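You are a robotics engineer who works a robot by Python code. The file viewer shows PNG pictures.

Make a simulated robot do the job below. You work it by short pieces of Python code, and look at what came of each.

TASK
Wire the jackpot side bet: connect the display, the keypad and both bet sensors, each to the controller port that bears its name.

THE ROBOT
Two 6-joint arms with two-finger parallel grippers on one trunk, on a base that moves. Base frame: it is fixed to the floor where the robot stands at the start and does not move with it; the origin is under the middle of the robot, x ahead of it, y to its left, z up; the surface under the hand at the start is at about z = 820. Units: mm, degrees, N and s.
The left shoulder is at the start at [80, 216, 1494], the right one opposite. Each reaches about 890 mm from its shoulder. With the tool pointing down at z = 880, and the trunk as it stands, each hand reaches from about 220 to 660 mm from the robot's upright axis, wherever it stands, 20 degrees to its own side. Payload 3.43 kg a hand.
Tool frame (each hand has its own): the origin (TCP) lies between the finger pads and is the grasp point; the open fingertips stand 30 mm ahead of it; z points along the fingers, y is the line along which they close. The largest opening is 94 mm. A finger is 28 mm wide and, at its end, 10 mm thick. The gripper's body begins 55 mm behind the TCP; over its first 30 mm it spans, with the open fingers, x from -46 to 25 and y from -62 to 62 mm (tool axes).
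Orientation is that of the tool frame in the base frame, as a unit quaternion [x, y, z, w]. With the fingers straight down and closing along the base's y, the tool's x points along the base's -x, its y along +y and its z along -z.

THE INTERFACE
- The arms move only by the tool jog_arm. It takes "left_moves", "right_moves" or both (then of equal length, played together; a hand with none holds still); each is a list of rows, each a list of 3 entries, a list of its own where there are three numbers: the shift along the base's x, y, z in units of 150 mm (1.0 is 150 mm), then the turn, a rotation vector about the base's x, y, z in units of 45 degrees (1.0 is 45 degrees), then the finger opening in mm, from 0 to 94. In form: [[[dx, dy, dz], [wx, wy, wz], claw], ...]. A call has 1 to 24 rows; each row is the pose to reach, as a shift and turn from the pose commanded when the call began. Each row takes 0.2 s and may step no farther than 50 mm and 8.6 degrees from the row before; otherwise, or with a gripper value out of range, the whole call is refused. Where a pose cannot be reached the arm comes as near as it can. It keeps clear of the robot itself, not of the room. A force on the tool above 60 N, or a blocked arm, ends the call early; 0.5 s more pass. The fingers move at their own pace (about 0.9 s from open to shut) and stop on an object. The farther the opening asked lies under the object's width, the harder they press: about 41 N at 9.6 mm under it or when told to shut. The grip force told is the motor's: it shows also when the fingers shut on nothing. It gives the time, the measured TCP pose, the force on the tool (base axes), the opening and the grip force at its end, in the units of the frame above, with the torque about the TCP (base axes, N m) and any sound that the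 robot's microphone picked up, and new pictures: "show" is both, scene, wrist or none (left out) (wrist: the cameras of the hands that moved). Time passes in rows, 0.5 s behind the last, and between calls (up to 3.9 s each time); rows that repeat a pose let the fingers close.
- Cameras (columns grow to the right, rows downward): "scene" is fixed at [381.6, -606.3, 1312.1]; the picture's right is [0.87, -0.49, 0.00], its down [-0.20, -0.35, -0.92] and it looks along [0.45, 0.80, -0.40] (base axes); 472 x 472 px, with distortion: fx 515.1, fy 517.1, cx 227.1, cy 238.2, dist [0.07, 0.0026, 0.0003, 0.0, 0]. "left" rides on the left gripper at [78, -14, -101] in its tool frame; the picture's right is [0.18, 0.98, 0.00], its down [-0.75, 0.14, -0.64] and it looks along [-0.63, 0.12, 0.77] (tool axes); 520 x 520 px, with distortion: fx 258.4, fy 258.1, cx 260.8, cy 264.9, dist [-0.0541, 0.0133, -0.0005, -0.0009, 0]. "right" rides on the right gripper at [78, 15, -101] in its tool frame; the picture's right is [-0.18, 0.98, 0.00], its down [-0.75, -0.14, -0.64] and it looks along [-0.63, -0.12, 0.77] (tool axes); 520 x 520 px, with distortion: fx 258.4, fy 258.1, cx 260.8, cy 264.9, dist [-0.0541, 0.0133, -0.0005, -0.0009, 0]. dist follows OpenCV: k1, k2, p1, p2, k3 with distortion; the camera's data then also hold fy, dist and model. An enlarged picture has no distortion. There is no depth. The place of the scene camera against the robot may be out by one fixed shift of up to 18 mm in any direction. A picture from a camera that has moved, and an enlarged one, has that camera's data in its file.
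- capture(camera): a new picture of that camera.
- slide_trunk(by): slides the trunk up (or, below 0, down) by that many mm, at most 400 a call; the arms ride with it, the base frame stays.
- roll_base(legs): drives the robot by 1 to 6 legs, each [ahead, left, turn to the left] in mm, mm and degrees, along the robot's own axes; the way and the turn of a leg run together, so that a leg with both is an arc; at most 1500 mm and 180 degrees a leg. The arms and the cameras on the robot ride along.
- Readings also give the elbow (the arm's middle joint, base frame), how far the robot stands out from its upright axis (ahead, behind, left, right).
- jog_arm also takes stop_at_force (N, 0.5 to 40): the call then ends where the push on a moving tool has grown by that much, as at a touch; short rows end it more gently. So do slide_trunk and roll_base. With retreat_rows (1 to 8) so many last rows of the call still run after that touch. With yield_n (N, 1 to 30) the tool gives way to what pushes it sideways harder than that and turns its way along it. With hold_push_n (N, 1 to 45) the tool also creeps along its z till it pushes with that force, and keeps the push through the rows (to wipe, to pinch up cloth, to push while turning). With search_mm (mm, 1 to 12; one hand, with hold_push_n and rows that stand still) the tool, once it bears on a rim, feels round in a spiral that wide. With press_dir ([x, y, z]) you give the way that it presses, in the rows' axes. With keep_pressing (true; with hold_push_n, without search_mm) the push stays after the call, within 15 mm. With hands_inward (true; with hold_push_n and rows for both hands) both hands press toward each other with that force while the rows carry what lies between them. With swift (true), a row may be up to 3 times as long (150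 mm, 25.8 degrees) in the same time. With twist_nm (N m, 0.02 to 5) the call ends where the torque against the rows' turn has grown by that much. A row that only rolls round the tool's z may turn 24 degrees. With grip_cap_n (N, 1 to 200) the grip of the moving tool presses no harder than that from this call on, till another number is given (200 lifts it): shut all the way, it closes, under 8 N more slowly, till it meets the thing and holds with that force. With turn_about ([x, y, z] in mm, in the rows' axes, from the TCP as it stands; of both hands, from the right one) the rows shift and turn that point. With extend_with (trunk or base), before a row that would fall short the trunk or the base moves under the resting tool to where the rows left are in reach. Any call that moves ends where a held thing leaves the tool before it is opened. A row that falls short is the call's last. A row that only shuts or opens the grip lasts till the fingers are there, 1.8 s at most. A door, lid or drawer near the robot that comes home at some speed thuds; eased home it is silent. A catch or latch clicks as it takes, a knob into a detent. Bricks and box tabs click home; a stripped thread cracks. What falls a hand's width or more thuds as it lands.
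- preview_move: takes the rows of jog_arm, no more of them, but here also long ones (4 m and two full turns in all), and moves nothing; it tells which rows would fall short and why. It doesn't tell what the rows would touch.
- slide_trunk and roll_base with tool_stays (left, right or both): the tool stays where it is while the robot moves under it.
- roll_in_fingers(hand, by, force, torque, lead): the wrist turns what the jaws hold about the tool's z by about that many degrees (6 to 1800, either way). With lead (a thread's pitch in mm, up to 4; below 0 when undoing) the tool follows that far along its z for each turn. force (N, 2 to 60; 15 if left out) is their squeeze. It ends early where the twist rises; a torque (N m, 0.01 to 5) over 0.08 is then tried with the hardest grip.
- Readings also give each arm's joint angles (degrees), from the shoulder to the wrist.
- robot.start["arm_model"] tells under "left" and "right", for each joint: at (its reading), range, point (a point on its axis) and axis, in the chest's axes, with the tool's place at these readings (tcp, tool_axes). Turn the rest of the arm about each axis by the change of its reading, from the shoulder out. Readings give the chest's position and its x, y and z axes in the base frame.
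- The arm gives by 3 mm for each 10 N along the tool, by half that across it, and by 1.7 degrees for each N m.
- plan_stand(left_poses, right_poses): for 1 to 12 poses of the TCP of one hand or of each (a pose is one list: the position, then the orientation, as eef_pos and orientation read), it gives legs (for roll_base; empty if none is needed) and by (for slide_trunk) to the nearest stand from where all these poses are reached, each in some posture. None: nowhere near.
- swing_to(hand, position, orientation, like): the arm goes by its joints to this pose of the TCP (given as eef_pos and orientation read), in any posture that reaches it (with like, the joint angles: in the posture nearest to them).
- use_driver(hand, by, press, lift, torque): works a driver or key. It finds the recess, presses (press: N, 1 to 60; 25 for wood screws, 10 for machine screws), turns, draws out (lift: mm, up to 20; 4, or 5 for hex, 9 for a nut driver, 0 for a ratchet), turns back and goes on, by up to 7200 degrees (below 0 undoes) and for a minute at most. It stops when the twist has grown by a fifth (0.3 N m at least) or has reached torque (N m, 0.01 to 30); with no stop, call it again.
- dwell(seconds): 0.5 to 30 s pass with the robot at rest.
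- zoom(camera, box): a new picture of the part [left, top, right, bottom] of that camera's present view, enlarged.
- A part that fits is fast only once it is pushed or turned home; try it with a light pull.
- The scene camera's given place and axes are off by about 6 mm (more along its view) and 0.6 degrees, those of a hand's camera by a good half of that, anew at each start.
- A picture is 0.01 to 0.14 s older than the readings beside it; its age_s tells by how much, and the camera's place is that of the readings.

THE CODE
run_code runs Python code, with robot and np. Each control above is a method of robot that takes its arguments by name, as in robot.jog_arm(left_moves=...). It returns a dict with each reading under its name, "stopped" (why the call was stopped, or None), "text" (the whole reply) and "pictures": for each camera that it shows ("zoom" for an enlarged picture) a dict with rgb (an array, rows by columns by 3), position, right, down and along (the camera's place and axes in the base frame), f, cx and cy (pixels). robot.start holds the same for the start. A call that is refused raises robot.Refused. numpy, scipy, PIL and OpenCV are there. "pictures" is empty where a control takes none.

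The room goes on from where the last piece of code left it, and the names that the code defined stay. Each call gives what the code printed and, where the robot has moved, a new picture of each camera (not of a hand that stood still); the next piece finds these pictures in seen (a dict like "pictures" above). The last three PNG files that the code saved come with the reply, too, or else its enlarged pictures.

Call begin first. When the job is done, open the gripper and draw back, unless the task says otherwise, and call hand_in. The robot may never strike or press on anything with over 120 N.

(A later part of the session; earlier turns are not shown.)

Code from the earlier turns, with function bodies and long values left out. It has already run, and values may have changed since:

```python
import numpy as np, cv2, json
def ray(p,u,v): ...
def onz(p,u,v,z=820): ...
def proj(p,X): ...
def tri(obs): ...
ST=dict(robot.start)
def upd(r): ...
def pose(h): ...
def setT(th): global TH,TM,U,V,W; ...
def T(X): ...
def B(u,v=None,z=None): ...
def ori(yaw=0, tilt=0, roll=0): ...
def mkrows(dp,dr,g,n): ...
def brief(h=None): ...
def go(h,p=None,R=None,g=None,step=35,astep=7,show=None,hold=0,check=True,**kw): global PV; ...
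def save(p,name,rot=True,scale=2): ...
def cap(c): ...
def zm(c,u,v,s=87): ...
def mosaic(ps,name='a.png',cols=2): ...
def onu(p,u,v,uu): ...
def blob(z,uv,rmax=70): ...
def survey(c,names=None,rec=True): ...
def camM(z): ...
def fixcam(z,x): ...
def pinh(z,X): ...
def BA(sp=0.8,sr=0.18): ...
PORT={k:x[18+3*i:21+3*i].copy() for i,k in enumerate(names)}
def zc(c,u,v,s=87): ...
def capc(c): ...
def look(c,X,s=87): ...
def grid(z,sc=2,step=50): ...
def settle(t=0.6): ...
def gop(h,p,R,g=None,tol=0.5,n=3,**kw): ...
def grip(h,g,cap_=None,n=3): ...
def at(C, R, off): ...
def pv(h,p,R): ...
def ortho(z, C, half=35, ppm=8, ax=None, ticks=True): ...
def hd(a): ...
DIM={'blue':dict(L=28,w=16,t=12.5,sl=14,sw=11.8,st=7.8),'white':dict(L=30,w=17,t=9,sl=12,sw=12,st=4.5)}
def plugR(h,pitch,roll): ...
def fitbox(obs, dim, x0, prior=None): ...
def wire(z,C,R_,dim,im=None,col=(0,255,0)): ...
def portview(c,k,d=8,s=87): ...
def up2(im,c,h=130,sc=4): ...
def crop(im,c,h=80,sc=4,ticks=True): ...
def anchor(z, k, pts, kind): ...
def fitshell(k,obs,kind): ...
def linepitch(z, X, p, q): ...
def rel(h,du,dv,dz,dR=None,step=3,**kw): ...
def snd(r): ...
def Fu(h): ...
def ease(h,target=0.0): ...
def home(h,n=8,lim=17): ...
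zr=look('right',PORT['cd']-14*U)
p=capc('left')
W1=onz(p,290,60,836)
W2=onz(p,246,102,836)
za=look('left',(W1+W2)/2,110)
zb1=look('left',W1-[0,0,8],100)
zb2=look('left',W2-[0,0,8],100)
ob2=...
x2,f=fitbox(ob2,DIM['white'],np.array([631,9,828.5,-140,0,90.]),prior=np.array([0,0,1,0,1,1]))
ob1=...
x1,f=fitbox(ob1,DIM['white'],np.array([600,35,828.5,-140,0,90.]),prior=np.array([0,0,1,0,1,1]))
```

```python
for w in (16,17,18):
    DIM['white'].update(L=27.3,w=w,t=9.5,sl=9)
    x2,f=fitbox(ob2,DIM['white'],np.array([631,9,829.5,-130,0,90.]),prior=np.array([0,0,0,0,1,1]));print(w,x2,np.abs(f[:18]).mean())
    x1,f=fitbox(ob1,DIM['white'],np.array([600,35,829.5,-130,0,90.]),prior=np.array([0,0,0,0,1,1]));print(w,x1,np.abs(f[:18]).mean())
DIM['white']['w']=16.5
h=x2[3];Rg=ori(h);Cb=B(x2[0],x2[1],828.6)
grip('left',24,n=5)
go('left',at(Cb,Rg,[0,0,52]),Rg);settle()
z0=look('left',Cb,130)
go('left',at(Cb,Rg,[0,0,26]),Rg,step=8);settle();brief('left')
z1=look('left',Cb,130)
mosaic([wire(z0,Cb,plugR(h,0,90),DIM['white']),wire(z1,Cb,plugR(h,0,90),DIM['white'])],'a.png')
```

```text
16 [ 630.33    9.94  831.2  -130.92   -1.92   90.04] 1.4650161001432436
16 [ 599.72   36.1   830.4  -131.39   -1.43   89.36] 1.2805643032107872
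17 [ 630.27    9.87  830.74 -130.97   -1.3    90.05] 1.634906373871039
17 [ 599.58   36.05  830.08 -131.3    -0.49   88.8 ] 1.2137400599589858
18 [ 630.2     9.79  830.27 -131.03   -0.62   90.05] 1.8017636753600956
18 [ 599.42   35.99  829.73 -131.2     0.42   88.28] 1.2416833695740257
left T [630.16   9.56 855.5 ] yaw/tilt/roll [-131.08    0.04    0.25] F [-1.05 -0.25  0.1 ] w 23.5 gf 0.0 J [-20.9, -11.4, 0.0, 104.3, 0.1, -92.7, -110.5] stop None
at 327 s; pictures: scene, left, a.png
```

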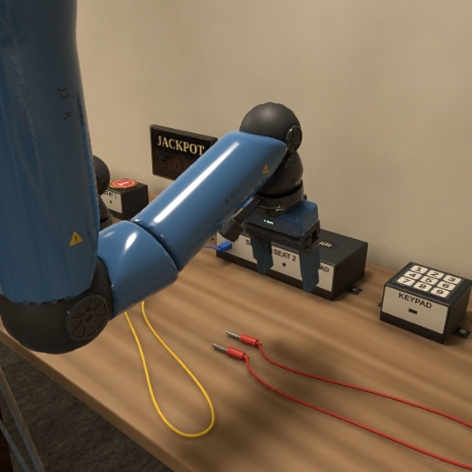

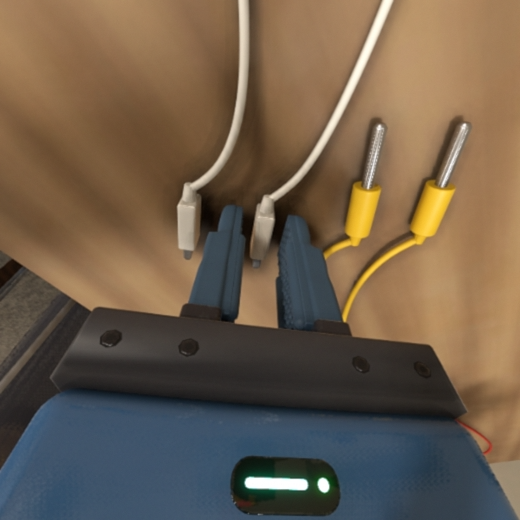

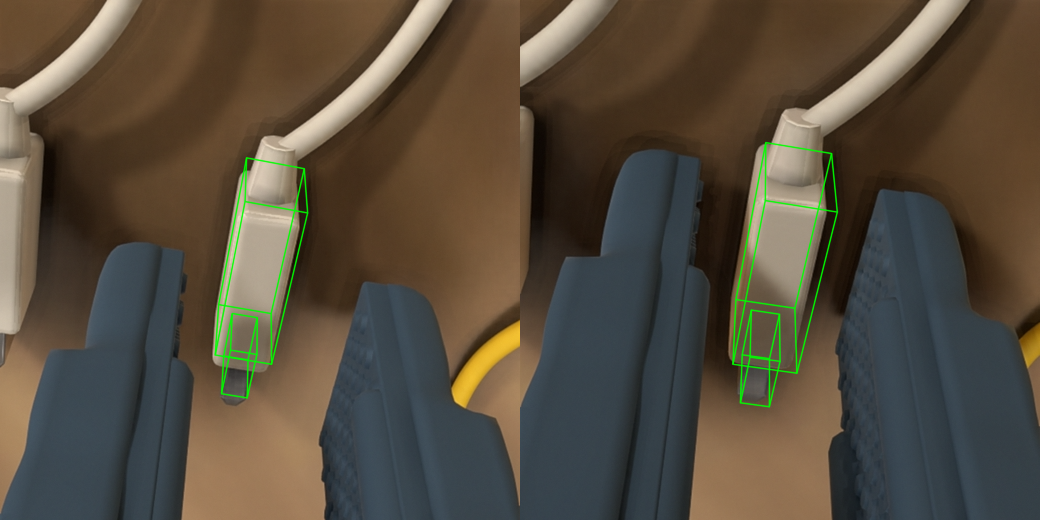

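```python
grip('left',0,25,n=7);brief('left')
go('left',pose('left')[0]+[0,0,95],step=20)
go('left',B(700,-110,950),ori(-100),step=20);brief('left')
go('left',B(790,-195,920),ori(-85),step=20);brief('left')
go('left',B(790,-195,866),ori(-85),step=15);settle()
r=rel('left',0,0,-14,step=0.8,stop_at_force=2.5);brief('left')
grip('left',24,n=4)
rel('left',0,0,40,step=10)
z1=look('left',B(790,-195,829),130);mosaic([z1],'a.png',1)
```

```text
left T [630.59  10.15 854.  ] yaw/tilt/roll [-131.08    0.38    0.15] F [ 0.03 -1.08  1.1 ] w 8.4 gf 27.1 J [-20.6, -11.1, 0.0, 104.0, 0.6, -92.9, -110.8] stop None
left T [ 700.44 -109.73  949.8 ] yaw/tilt/roll [-100.07   -0.41   -0.04] F [ 0.57  0.96 -1.5 ] w 8.4 gf 27.5 J [-33.6, 8.5, 0.0, 99.7, -0.3, -108.4, -66.8] stop None
left T [ 790.85 -195.64  920.8 ] yaw/tilt/roll [-84.98   0.25   0.03] F [ 0.67 -0.78 -0.4 ] w 8.4 gf 27.1 J [-35.8, 28.5, 0.0, 65.1, 0.2, -93.4, -49.5] stop None
STOPPED stopped in row 15 (left hand): the force on the tool changed by as much as was asked; the commanded pose now lies on the row's line, as far along as the tool got
left T [ 791.01 -195.48  854.7 ] yaw/tilt/roll [-85.14   0.41  -0.01] F [-0.78 -0.67  0.4 ] w 8.4 gf 26.6 J [-35.9, 30.9, 0.0, 49.0, 0.3, -79.7, -49.5] stop None
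at 344 s; pictures: scene, left, a.png
```

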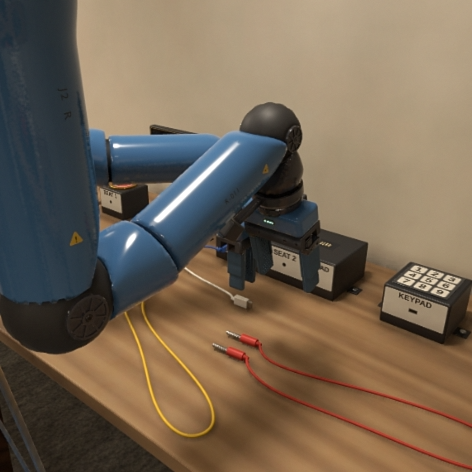

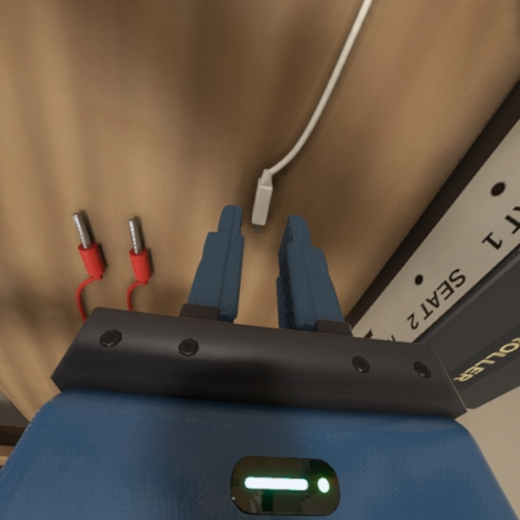

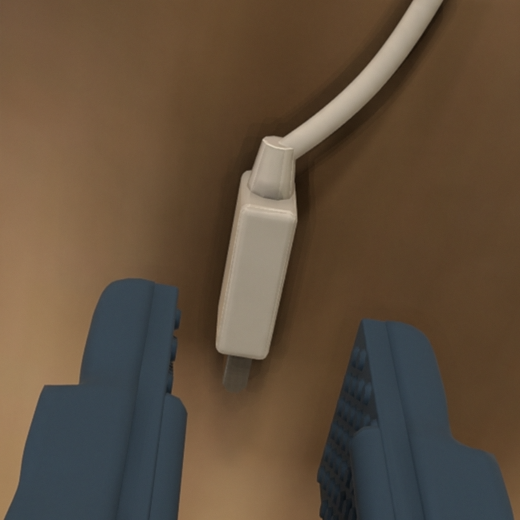

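```python
go('left',B(740,-120,950),ori(-100))
Cb=B(599.6,36,829.5);h=-131.3;Rg=ori(h)
go('left',at(Cb+15*hd(h)[0],Rg,[0,0,85]),Rg,g=30);settle()
z0=look('left',Cb,130)
mosaic([z0,wire(z0,Cb,plugR(h,0,90),DIM['white'])],'a.png')
```

```text
at 348 s; pictures: scene, left, a.png
```

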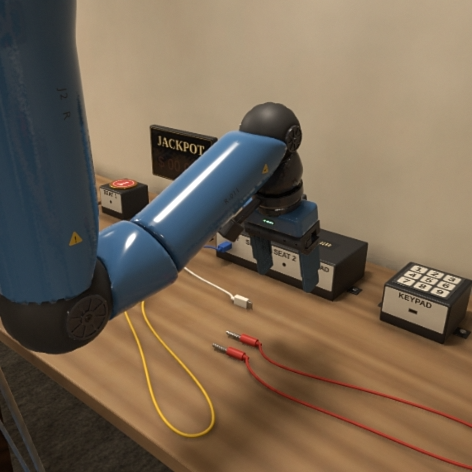

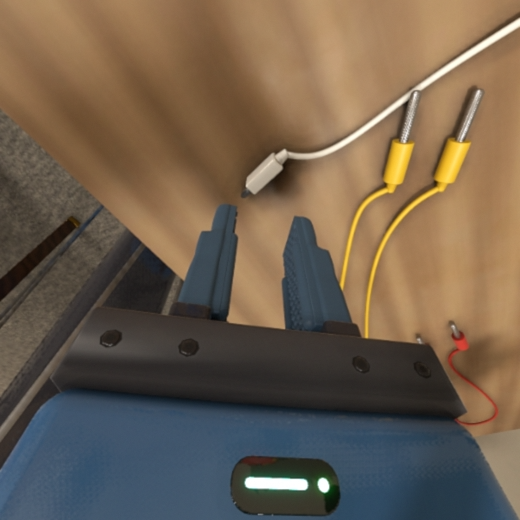

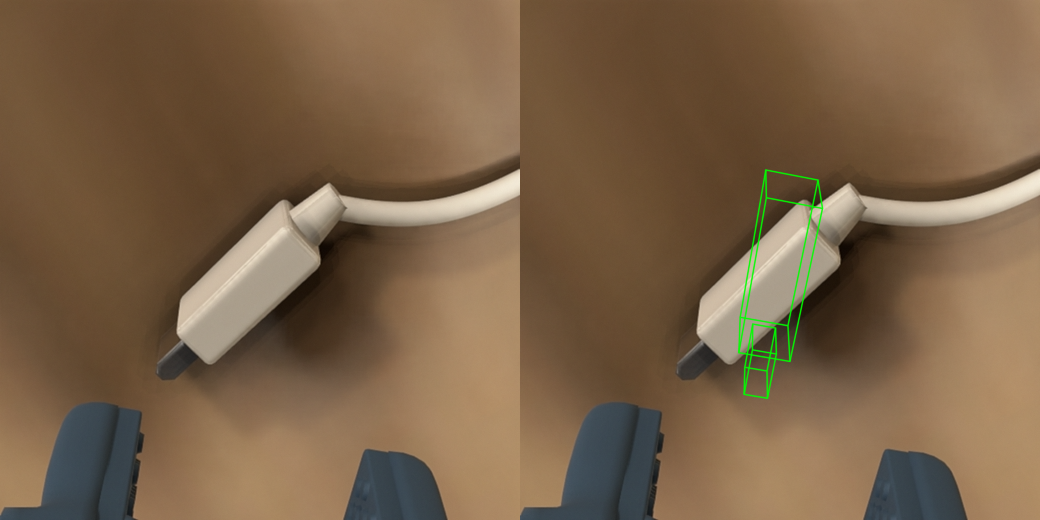

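```python
ob=[(z0,(-1,1,1),284,225),(z0,(-1,1,-1),321,259),(z0,(1,1,1),176,334),(z0,(1,1,-1),209,366),(z0,(-1,-1,1),287,199),(z0,(1,-1,1),180,299)]
x,f=fitbox(ob,DIM['white'],np.array([599,36,829.3,-168,0,90.]),prior=np.array([0,0,3,0,1,0.3]));print(x,f)
Cb=B(x[:3]);h=x[3];Rg=ori(h)
grip('left',24,n=3)
go('left',at(Cb+20*hd(h)[0],Rg,[0,0,50]),Rg);settle()
z0=look('left',Cb,130)
go('left',at(Cb+20*hd(h)[0],Rg,[0,0,27.5]),Rg,step=8);settle();brief('left')
z1=look('left',Cb,130)
mosaic([wire(z0,Cb,plugR(h,0,90),DIM['white']),wire(z1,Cb,plugR(h,0,90),DIM['white'])],'a.png')
```

```text
[ 596.5    34.49  829.48 -166.7     0.07   92.23] [ 0.88 -1.35 -0.66  3.92 -0.6  -2.75  1.82 -0.25 -3.01 -0.99  1.68  1.21 -0.   -0.    0.55  0.    0.07  0.67]
left T [577.47  29.69 856.4 ] yaw/tilt/roll [-166.58   -0.12    0.4 ] F [ 0.06 -0.13 -0.7 ] w 24.4 gf 0.2 J [-20.5, -20.3, 0.0, 111.5, 0.3, -91.0, -146.4] stop None
at 353 s; pictures: scene, left, a.png
```

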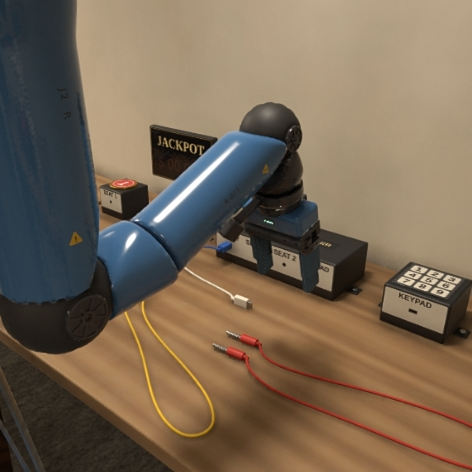

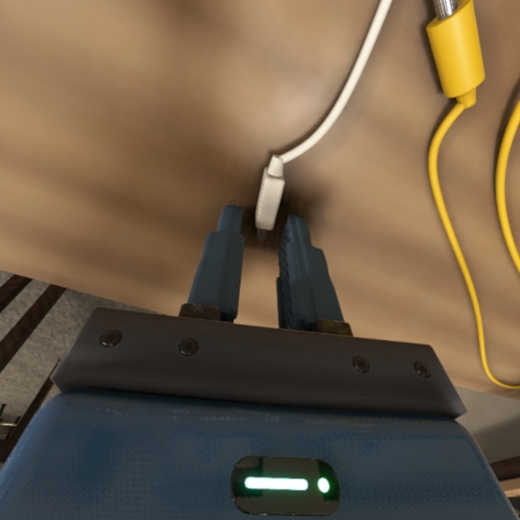

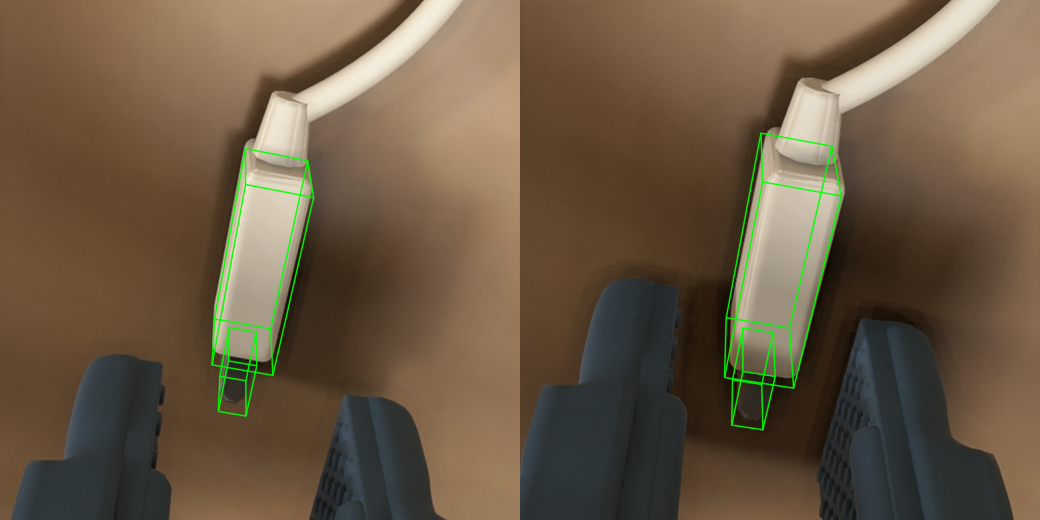

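```python
grip('left',0,25,n=7);brief('left')
go('left',B(610,10,930),ori(-140),step=15);brief('left')
r=upd(robot.roll_base(legs=[[0,-250,0]],tool_stays='left'));settle();brief();print(T(ST['chest position']))
```

```text
left T [577.57  29.66 856.6 ] yaw/tilt/roll [-166.58   -0.12    0.4 ] F [-0.32  0.01  0.8 ] w 8.3 gf 27.1 J [-20.5, -20.3, 0.0, 111.5, 0.3, -91.0, -146.4] stop None
left T [610.25  11.38 929.6 ] yaw/tilt/roll [-140.46   -0.      0.  ] F [-0.02  0.22 -0.1 ] w 8.3 gf 27.3 J [-22.1, -13.6, 0.0, 119.5, 0.0, -105.9, -118.6] stop None
left T [611.37  11.5  930.5 ] yaw/tilt/roll [-140.3     0.18   -0.37] F [ 0.35 -0.77 -0.6 ] w 8.3 gf 26.8 J [31.0, -10.0, 0.0, 116.4, -0.3, -106.6, -171.4] stop None
right T [ 719.32 -580.95  980.  ] yaw/tilt/roll [-0.27 15.46  0.31] F [ 0.04 -0.76 -0.2 ] w 70.0 gf 0.0 J [2.4, -6.5, 0.0, 121.0, 0.9, -99.1, -2.0] stop None
[ 285.03 -353.02 1443.8 ]
at 363 s; pictures: scene, right, left
```

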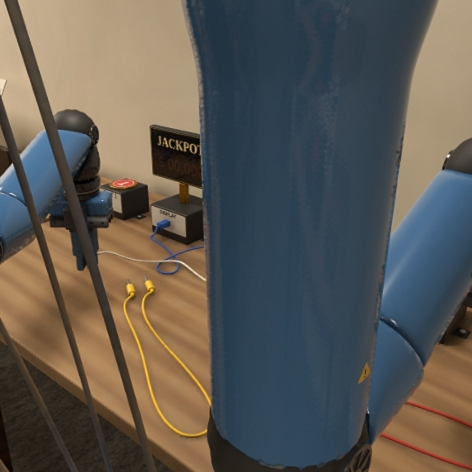

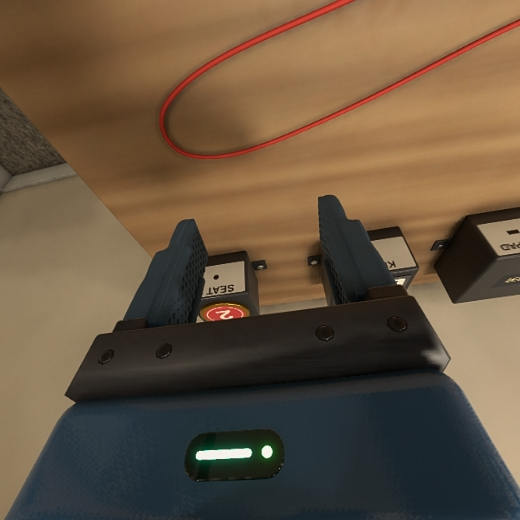

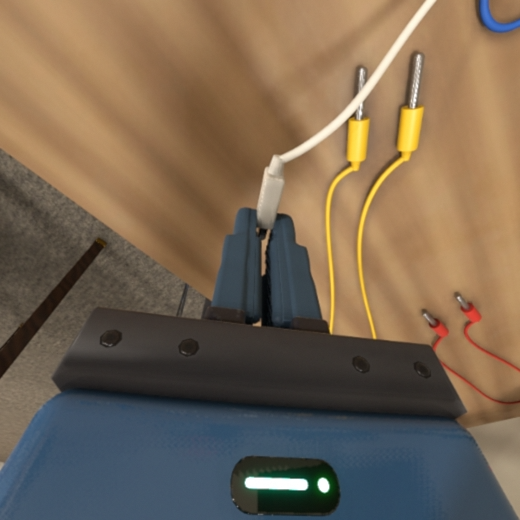

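```python
go('left',B(650,-140,955),ori(-90),step=20)
go('left',B(700,-290,955),ori(-30,0,-15),step=20)
HP=B(735,-355,935);hh=0
RA=ori(0,0,-45);RB=ori(0,0,45)
go('left',at(HP,RA,[20,0,27.5]),RA);settle()
grip('right',36,n=5)
go('right',at(HP-11*U,RB,[0,0,22+50]),RB);settle();brief()
zl=look('left',HP,130);zr=look('right',HP,130)
pl,Rl=pose('left');Cp=pl+Rl.apply([19.5,0,27.3])
mosaic([wire(zl,Cp,plugR(0,0,45),DIM['white']),wire(zr,Cp,plugR(0,0,45),DIM['white'])],'a.png')
```

```text
left T [ 753.99 -334.47  954.6 ] yaw/tilt/roll [  0.4   -0.11 -44.41] F [ 0.08  0.5  -0.1 ] w 8.3 gf 26.7 J [-7.8, 5.8, 0.0, 93.2, 43.8, -90.9, 12.1] stop None
right T [ 724.16 -406.18  986.8 ] yaw/tilt/roll [ 0.01 -0.06 45.06] F [-0.29 -0.21 -0.7 ] w 36.2 gf 0.1 J [-2.9, 1.0, 0.0, 104.6, 45.6, -98.9, 13.1] stop None
at 374 s; pictures: scene, right, left, a.png
```

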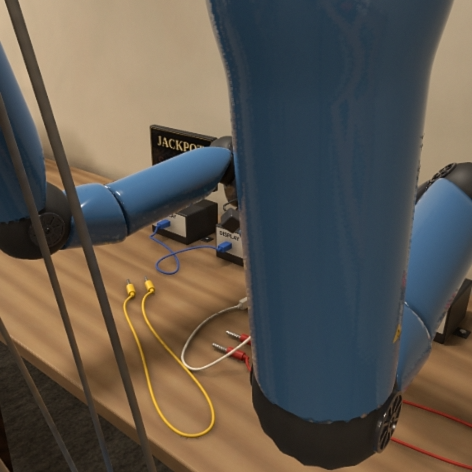

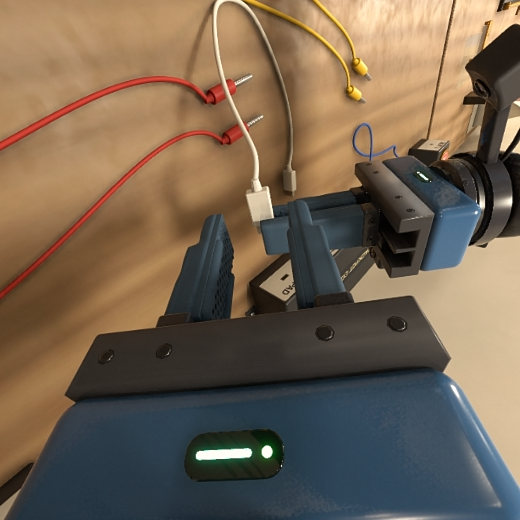

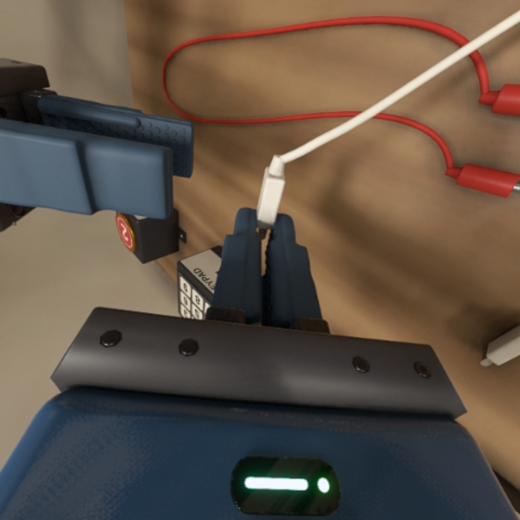

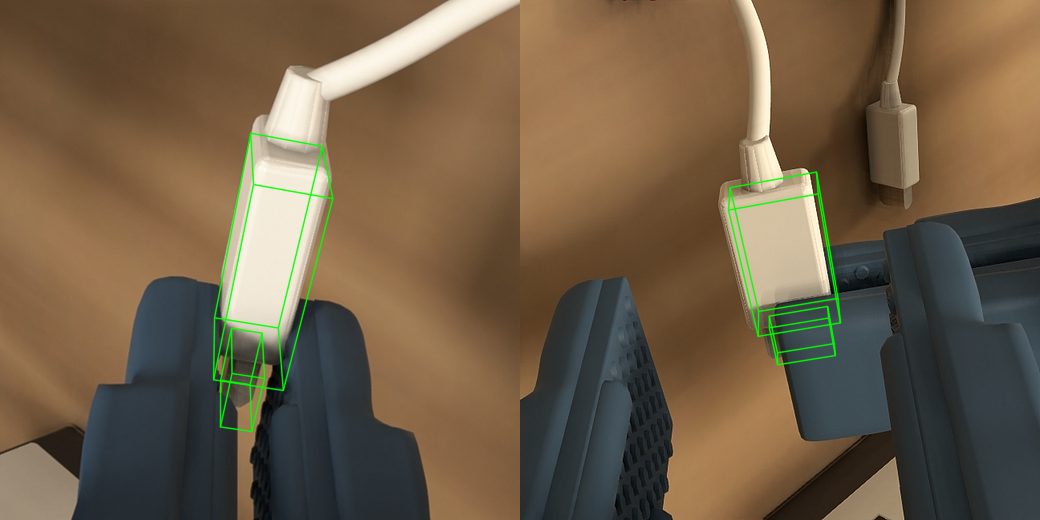

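```python
def gap(hh):
    return abs((pose('left')[0]-pose('right')[0])@hd(hh)[0])-28
def takeover(A,Bh,RB,hh,offA,depth=22.5):
    pa,Ra=pose(A);Cp=pa+Ra.apply(offA);ax=hd(hh)[0]
    back=31.5-abs(offA[0])
    tgt=at(Cp-back*ax,RB,[0,0,depth])
    go(Bh,tgt-RB.apply([0,0,28]),RB,step=12);settle()
    go(Bh,tgt-RB.apply([0,0,26]),RB,check=False);settle()
    print('gap',gap(hh))
    r=go(Bh,tgt,RB,step=4,stop_at_force=4);settle();brief()
    pb,Rb=pose(Bh);print('gap',gap(hh),'plug in B',Rb.inv().apply(Cp-pb))
    return Cp
Cp=takeover('left','right',RB,0,[21,0,28.7])
zr=look('right',Cp,130)
mosaic([zr,wire(zr,Cp,plugR(0,0,45),DIM['white'])],'a.png')
```

```text
gap 2.1290510689637294
left T [ 753.9  -334.44  954.6 ] yaw/tilt/roll [  0.4   -0.11 -44.41] F [ 0.5  -0.08 -0.7 ] w 8.3 gf 27.2 J [-7.8, 5.8, 0.0, 93.2, 43.8, -90.9, 12.1] stop None
right T [ 722.68 -370.12  949.2 ] yaw/tilt/roll [ 0.01 -0.06 45.06] F [-0.15  0.16  0.4 ] w 36.2 gf 0.1 J [-8.6, 0.8, 0.0, 98.1, 44.4, -90.2, 12.3] stop None
gap 3.2200649626993183 plug in B [-10.42   0.24  21.57]
at 379 s; pictures: scene, right, a.png
```

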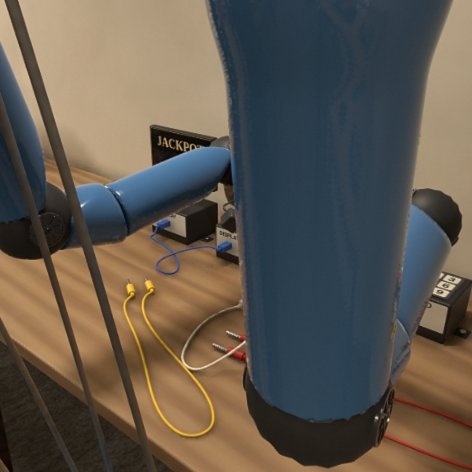

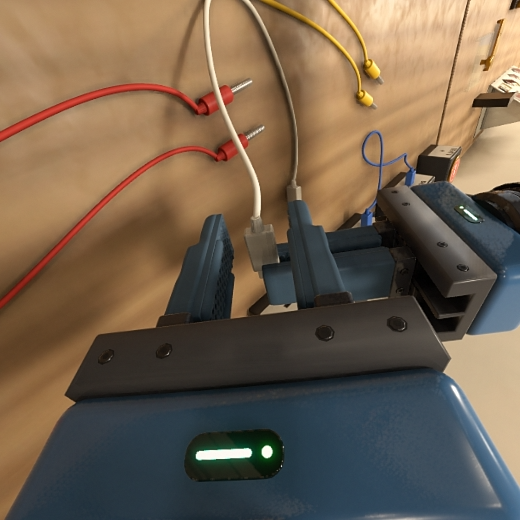

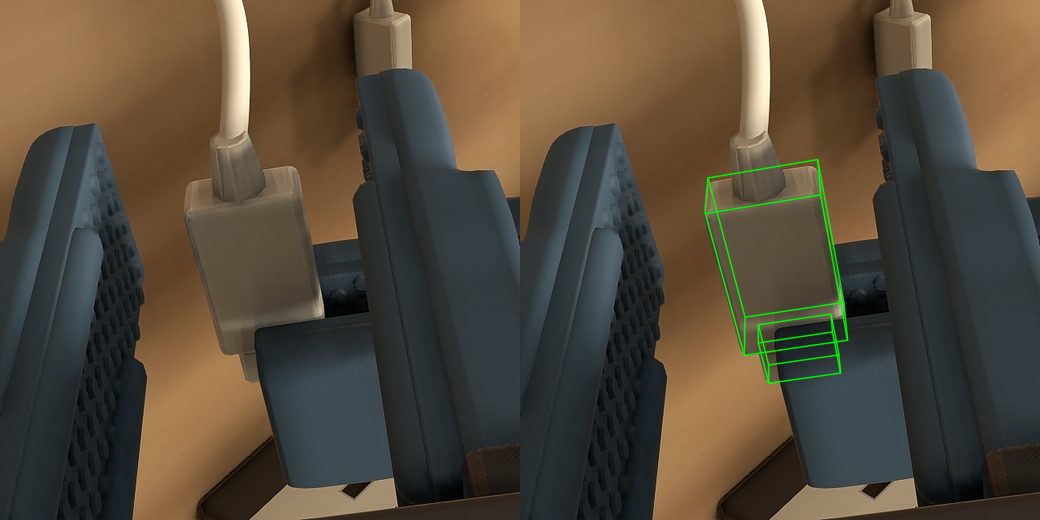

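```python
grip('right',0,200,n=7);brief()
grip('left',26,200,n=4)
pl,Rl=pose('left')
go('left',pl-Rl.apply([0,0,70])+5*U,step=12)
go('left',B(750,-200,990),ori(-40,20,0),g=70)
R0=ori(0);OFF=np.array([-10.4-13.65-9,0,21.6])
go('right',B(790,-440,935),R0,step=20)
go('right',at(PORT['k']-25*U,R0,OFF),R0,step=15);settle()
pc=T(PORT['k'])
go('left',B(790,pc[1]+160,935),ori(-60,30,0));go('left',B(815,pc[1]+122,903),ori(-70,35,0))
gop('right',at(PORT['k']-5*U,R0,OFF),R0,n=0,step=6);settle();brief()
zl=look('left',PORT['k']-5*U);zr=look('right',PORT['k']-5*U)
mosaic([crop(zl,(260,260)),crop(zr,(240,280))],'a.png')
```

```text
left T [ 754.02 -334.38  954.7 ] yaw/tilt/roll [  0.33   0.06 -44.32] F [0.43 0.59 0.7 ] w 8.3 gf 27.2 J [-7.8, 5.8, 0.0, 93.2, 43.8, -90.9, 12.1] stop None
right T [ 722.59 -369.77  949.5 ] yaw/tilt/roll [ 0.29  0.38 44.74] F [-1.3  -0.91  0.2 ] w 16.0 gf 40.7 J [-8.8, 0.7, 0.0, 98.3, 44.0, -90.2, 12.4] stop None
left T [ 814.52 -340.34  903.8 ] yaw/tilt/roll [-69.88  34.99   0.01] F [ 0.18 -0.39  0.4 ] w 69.9 gf 0.1 J [-12.6, 10.1, 0.0, 82.5, 30.1, -74.2, -60.8] stop None
right T [ 870.66 -461.22  883.2 ] yaw/tilt/roll [-0.02  0.3  -0.29] F [ 0.03  0.09 -0.3 ] w 15.6 gf 41.6 J [-12.2, 27.4, 0.0, 60.1, -0.2, -87.2, 12.2] stop None
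at 394 s; pictures: scene, right, left, a.png
```

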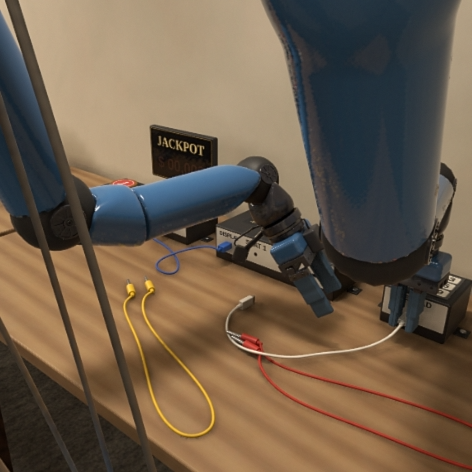

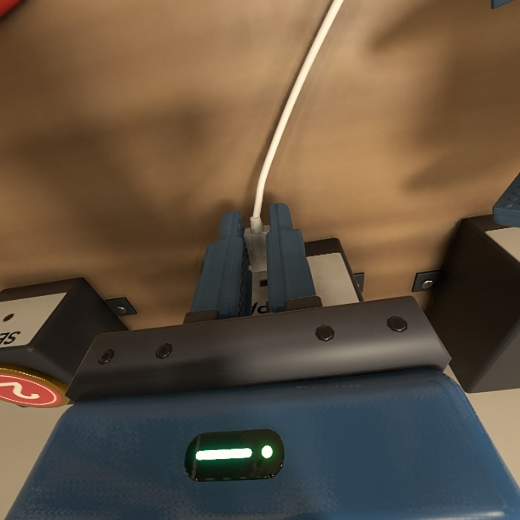

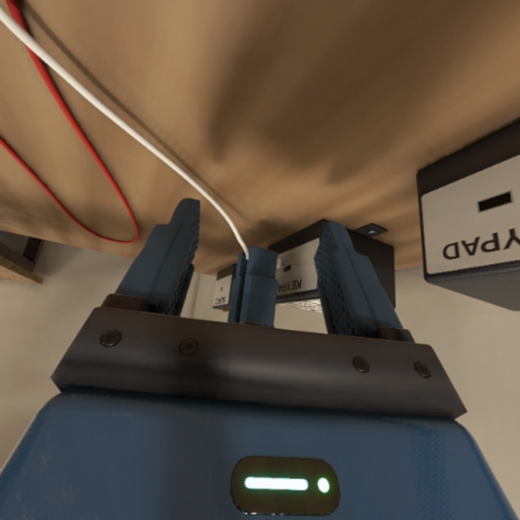

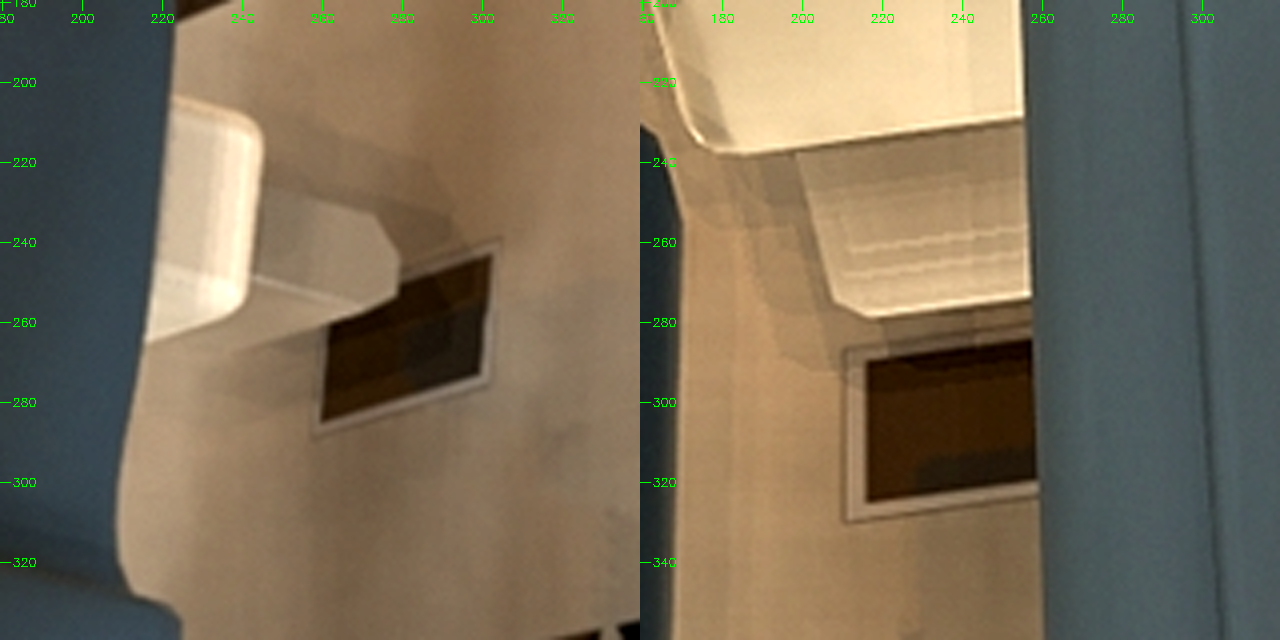

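```python
al=anchor(zl,'k',[((1,-1),302.5,243),((1,1),299.5,272.5),((-1,1),259.5,285)],'white')
ar=anchor(zr,'k',[((-1,1),216,325),((-1,-1),215.5,290)],'white')
e=fitshell('k',[(al,(1,1),269,256.5),(al,(1,-1),272.5,232.5),(al,(-1,1),235,268),(ar,(-1,1),208,274.5)],'white')
print(linepitch(al,PORT['k']+(e[1]+6)*V,(243,248.5),(269,256.5)),linepitch(al,PORT['k']+(e[1]+8)*V,(219,245.5),(238,251)),linepitch(al,PORT['k']+(e[1]+6)*V,(246,225),(272.5,232.5)))
rel('right',-e[0]-4.5,-e[1],-e[2]);brief('right')
zl=look('left',PORT['k']-5*U);zr=look('right',PORT['k']-5*U)
mosaic([crop(zl,(260,260)),crop(zr,(240,280))],'a.png');mosaic([zl,zr],'b.png')
```

```text
cam shift [-0.93  1.18  0.23] res [-0.11 -0.6   0.5   0.29 -0.42  0.31]
cam shift [-1.1  -0.37  0.24] res [-0.18  0.38  0.17 -0.39]
shell rel port [-5.93 -0.46 -1.38] res [ 0.99 -0.26 -0.51 -0.08 -0.73  0.09  0.07  0.2 ]
2.264869112275981 1.440480141866674 0.6616903546354121
right T [ 869.72 -460.88  885.3 ] yaw/tilt/roll [-0.02  0.3  -0.29] F [ 0.18 -0.39  0.2 ] w 15.6 gf 40.8 J [-12.2, 27.6, 0.0, 59.9, -0.2, -87.3, 12.3] stop None
at 395 s; pictures: scene, a.png, b.png
```

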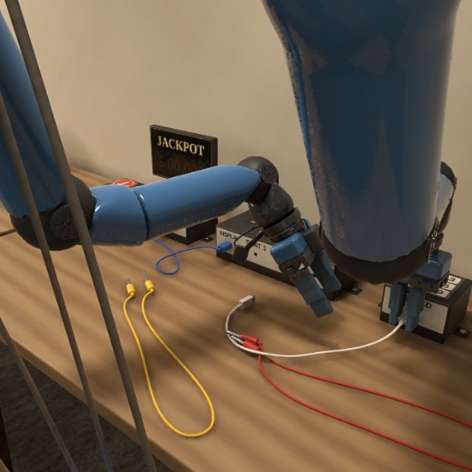

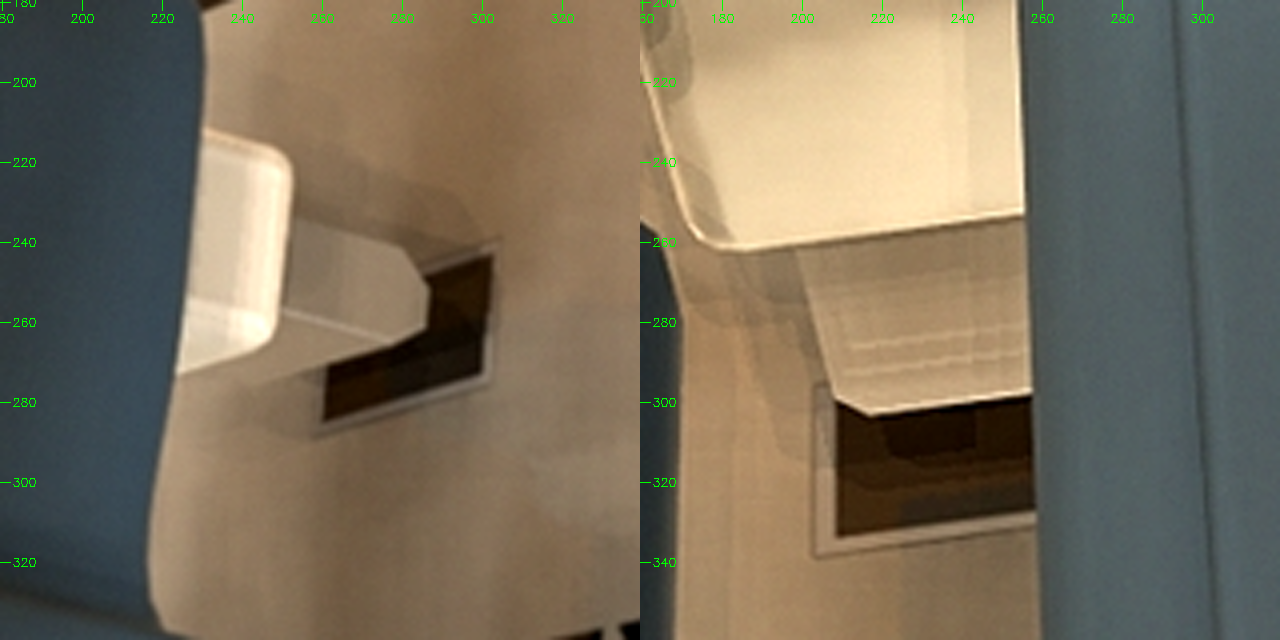

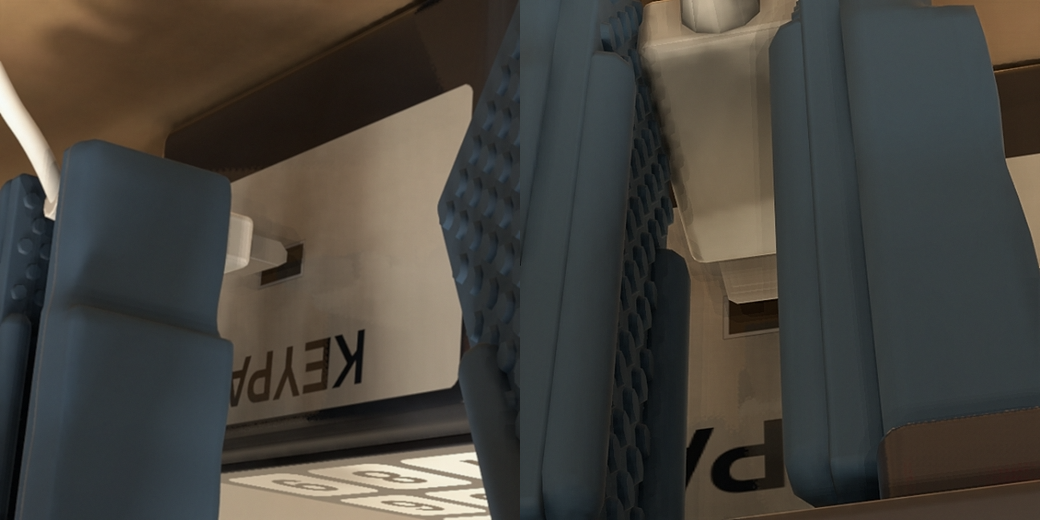

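```python
al=anchor(zl,'k',[((1,-1),302.5,243),((1,1),299.5,272.5),((-1,1),259.5,285)],'white')
ar=anchor(zr,'k',[((-1,1),208.5,333.5)],'white')
e=fitshell('k',[(al,(1,1),277,265),(al,(1,-1),280,241),(al,(-1,1),242,276.5),(ar,(-1,1),207.5,298.5)],'white')
if max(abs(e[1]),abs(e[2]))<0.8:
    rel('right',0,-e[1],-e[2])
    r=rel('right',9,0,0,step=0.7,stop_at_force=8);snd(r);brief('right')
    zl0=look('left',PORT['k']-8*U)
    if not r['stopped']: home('right')
    zl=look('left',PORT['k']-8*U);zr=look('right',PORT['k']-8*U)
    mosaic([zl0,zl,zr],'a.png',3)
```

```text
cam shift [-0.81  1.25  0.23] res [-0.11 -0.59  0.5   0.29 -0.41  0.31]
cam shift [-1.03  0.29 -1.05] res [ 0.   -0.01]
shell rel port [-4.55  0.07 -0.02] res [ 0.37 -0.37 -0.65 -0.25 -0.64 -0.32  0.3   0.72]
STOPPED stopped in row 7 (right hand): the force on the tool changed by as much as was asked; the commanded pose now lies on the row's line, as far along as the tool got
right T [ 873.62 -460.72  884.4 ] yaw/tilt/roll [-0.02  0.3  -0.29] F [ 1.1  -0.19  1.8 ] w 15.6 gf 41.5 J [-12.2, 28.2, 0.0, 59.0, -0.2, -86.8, 12.2] stop None
at 399 s; pictures: scene, a.png
```

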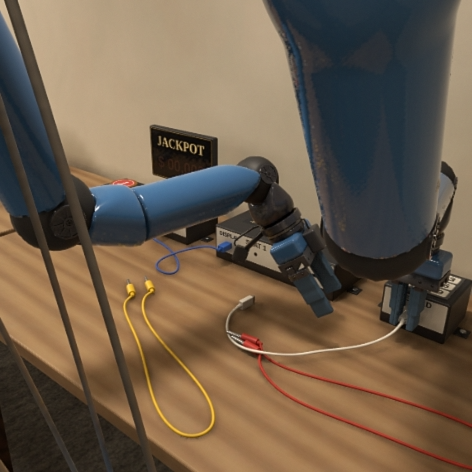

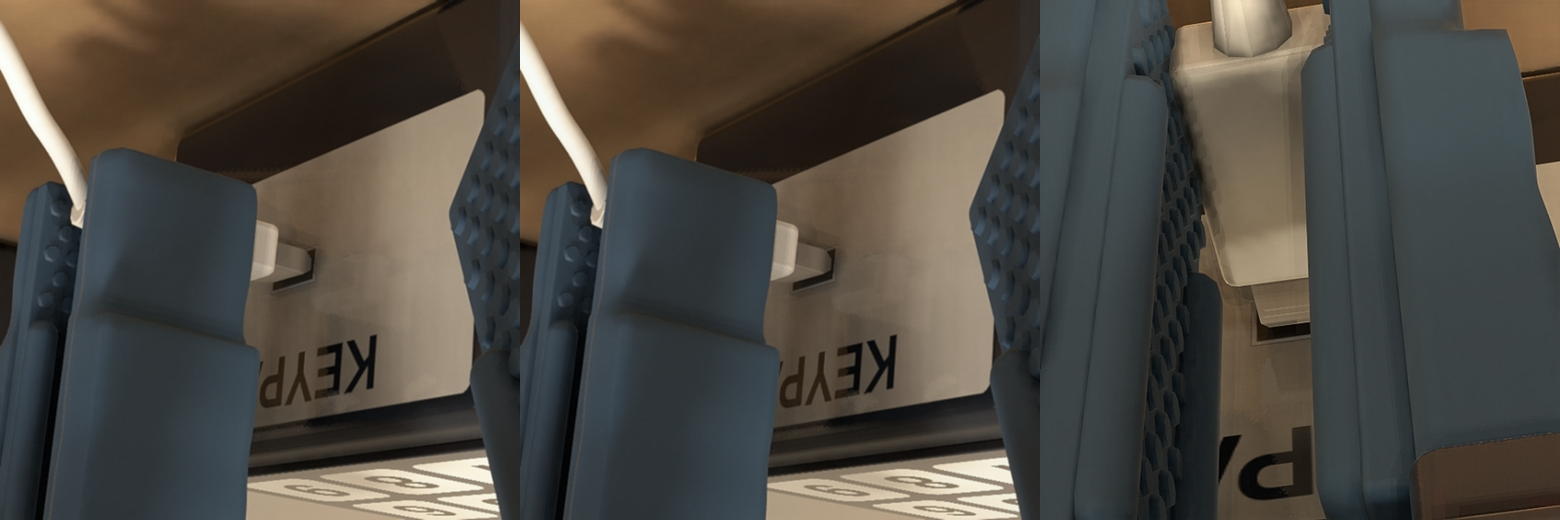

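```python
print(r['text'])
mosaic([crop(zl,(290,265),h=60,sc=5),crop(zr,(235,315),h=60,sc=5)],'a.png')
```

```text
clock: 398.1
left_eef_pos: [881.7, -36.6, 903.9]
left_orientation: [0.4, 0.866, -0.126, 0.273]
left_wrist_force: [0.6, 0.4, -0.2]
left_torque: [-0.02, 0.01, -0.02]
left_gripper_width: 69.9
left_grip_force: 0.0
left_joint angles: [-12.6, 10.1, 0.0, 82.5, 30.1, -74.2, -60.8]
left_elbow: [490.6, 10.0, 1093.8]
right_eef_pos: [979.2, -129.0, 884.4]
right_orientation: [-0.176, 0.984, -0.002, 0.003]
right_wrist_force: [-0.7, -0.8, 0.8]
right_torque: [0.02, -0.02, -0.01]
right_gripper_width: 15.6
right_grip_force: 41.1
right_joint angles: [-12.2, 28.2, 0.0, 58.9, -0.2, -86.8, 12.2]
right_elbow: [713.4, -297.7, 1143.7]
right joints allow a turn about the tool's z of: [160.0, -180.0]
trunk travel left (down, up): [-776.0, 64.0]
robot x, y, heading: [392.8, -233.5, 20.2]
stands out: [635.0, 407.0, 361.0, 354.0]
chest position: [390.4, -233.1, 1444.7]
chest axes: [[0.9379, 0.3468, -0.0001], [-0.3468, 0.9379, 0.0], [0.0, 0.0001, 1.0]]
stopped in row 7 (right hand): the force on the tool changed by as much as was asked; the commanded pose now lies on the row's line, as far along as the tool got
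at 399 s; pictures: a.png
```

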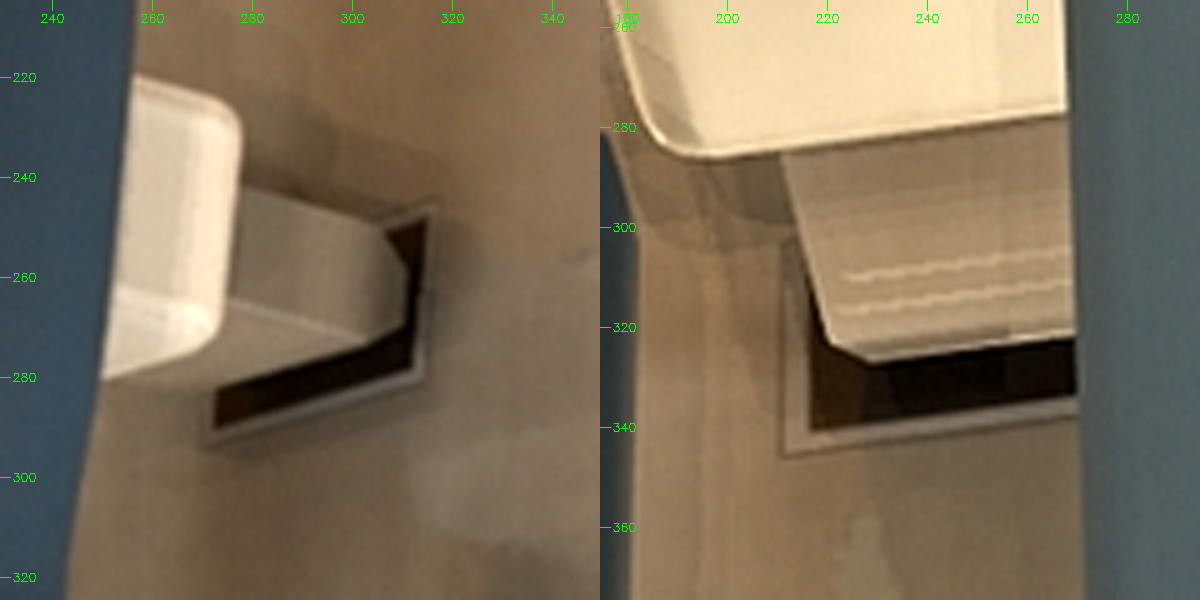

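```python
for i in range(5):
    r=rel('right',1.0,0,0,step=0.4);snd(r);brief('right');print('   torque',T(ST['right_torque']))
    if Fu('right')<-9: break
zl=look('left',PORT['k']-8*U);zr=look('right',PORT['k']-8*U)
mosaic([crop(zl,(290,265),h=60,sc=5),crop(zr,(235,315),h=60,sc=5)],'a.png')
```

```text
right T [ 874.22 -462.54  884.6 ] yaw/tilt/roll [-0.02  0.3  -0.29] F [-1.54  0.46  1.8 ] w 15.6 gf 41.2 J [-12.1, 28.3, 0.0, 58.7, -0.2, -86.7, 12.1] stop None
   torque [ 0.03 -0.01 -0.03]
right T [ 875.02 -460.39  883.9 ] yaw/tilt/roll [-0.02  0.3  -0.29] F [-2.66  0.88  2.1 ] w 15.8 gf 41.5 J [-12.0, 28.7, 0.0, 58.2, -0.2, -86.6, 12.0] stop None
   torque [ 0.03 -0.01  0.  ]
right T [ 875.15 -460.33  884.1 ] yaw/tilt/roll [-0.02  0.09 -0.13] F [-2.87  1.17  0.1 ] w 15.8 gf 40.7 J [-12.0, 28.8, 0.0, 58.0, -0.2, -86.8, 12.0] stop None
   torque [0.02 0.03 0.01]
right T [ 875.98 -460.1   885.  ] yaw/tilt/roll [-0.02 -0.02 -0.11] F [-4.19 -0.37  0.8 ] w 15.8 gf 41.3 J [-12.0, 29.0, 0.0, 57.6, -0.2, -86.7, 12.1] stop None
   torque [-0.01  0.07  0.01]
right T [ 876.43 -460.05  884.9 ] yaw/tilt/roll [-0.02  0.09 -0.13] F [-6.33 -0.11  1.3 ] w 15.8 gf 41.3 J [-12.0, 29.2, 0.0, 57.3, -0.2, -86.5, 11.9] stop None
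   torque [0.01 0.05 0.03]
at 406 s; pictures: scene, a.png
```

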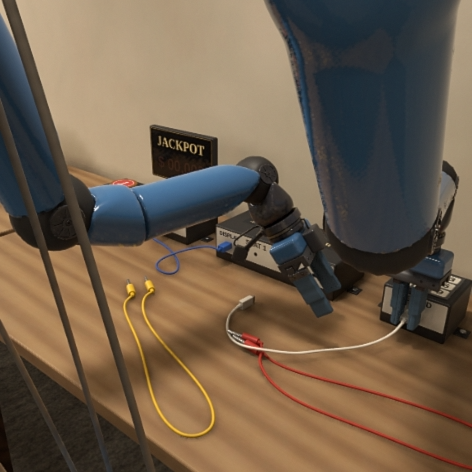

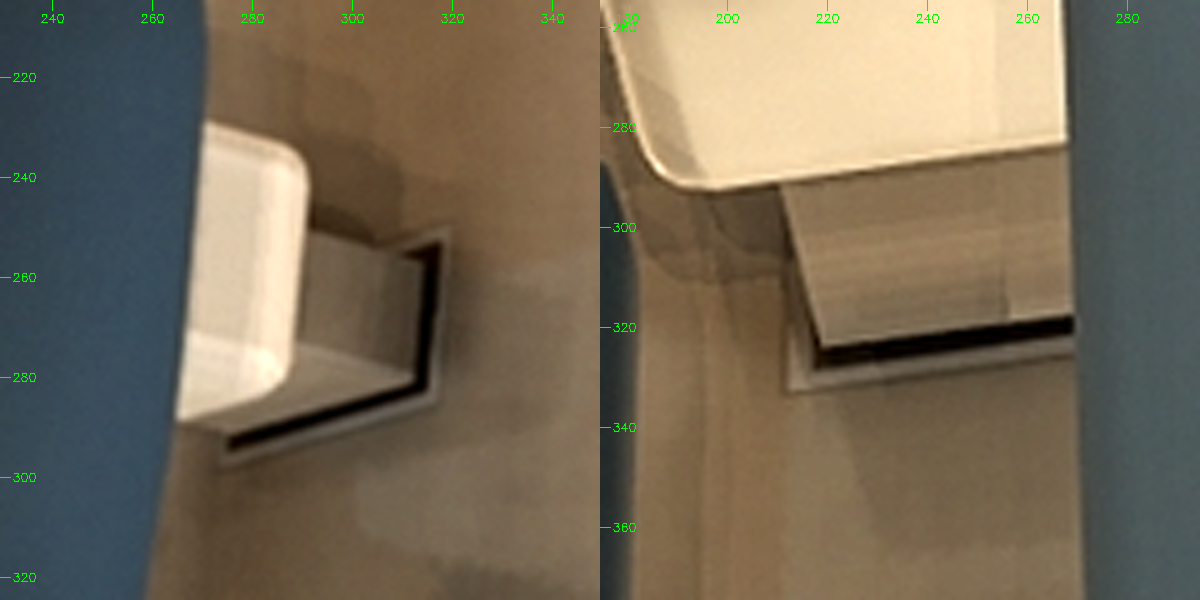

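```python
home('right')
zl=look('left',PORT['k']-8*U);zr=look('right',PORT['k']-8*U)
mosaic([zl,zr],'a.png')
```

```text
right T [ 878.78 -460.6   884.4 ] yaw/tilt/roll [ 0.09 -0.02 -0.11] F [-6.79  0.38  3.5 ] w 15.8 gf 41.1 J [-12.0, 29.6, 0.0, 56.6, -0.1, -86.3, 11.9] stop None
right T [ 878.84 -459.88  885.3 ] yaw/tilt/roll [-0.02 -0.13 -0.09] F [-10.07  -0.12   3.2 ] w 15.8 gf 41.3 J [-12.0, 29.9, 0.0, 55.9, -0.2, -86.1, 12.0] stop None
   >> ['heard: snap']
right T [ 882.75 -460.26  885.4 ] yaw/tilt/roll [ 0.09 -0.13 -0.09] F [-8.85  1.14  2.4 ] w 15.8 gf 41.4 J [-11.9, 30.7, 0.0, 54.6, -0.1, -85.6, 11.8] stop None
right T [ 883.49 -460.85  885.  ] yaw/tilt/roll [-0.02 -0.27 -0.19] F [-9.7  -0.57  3.2 ] w 15.8 gf 40.8 J [-11.9, 31.1, 0.0, 54.0, -0.2, -85.4, 11.9] stop None
right T [ 883.67 -460.92  885.2 ] yaw/tilt/roll [-0.02 -0.4  -0.28] F [-15.41  -0.16   4.7 ] w 15.8 gf 40.7 J [-11.8, 31.6, 0.0, 53.0, -0.1, -85.3, 11.8] stop None
right T [ 883.8  -460.86  885.2 ] yaw/tilt/roll [-0.02 -0.76 -0.33] F [-20.21  -1.59   7.7 ] w 15.8 gf 41.2 J [-11.8, 32.1, 0.0, 52.1, -0.1, -85.2, 11.9] stop None
at 417 s; pictures: scene, right, a.png
```

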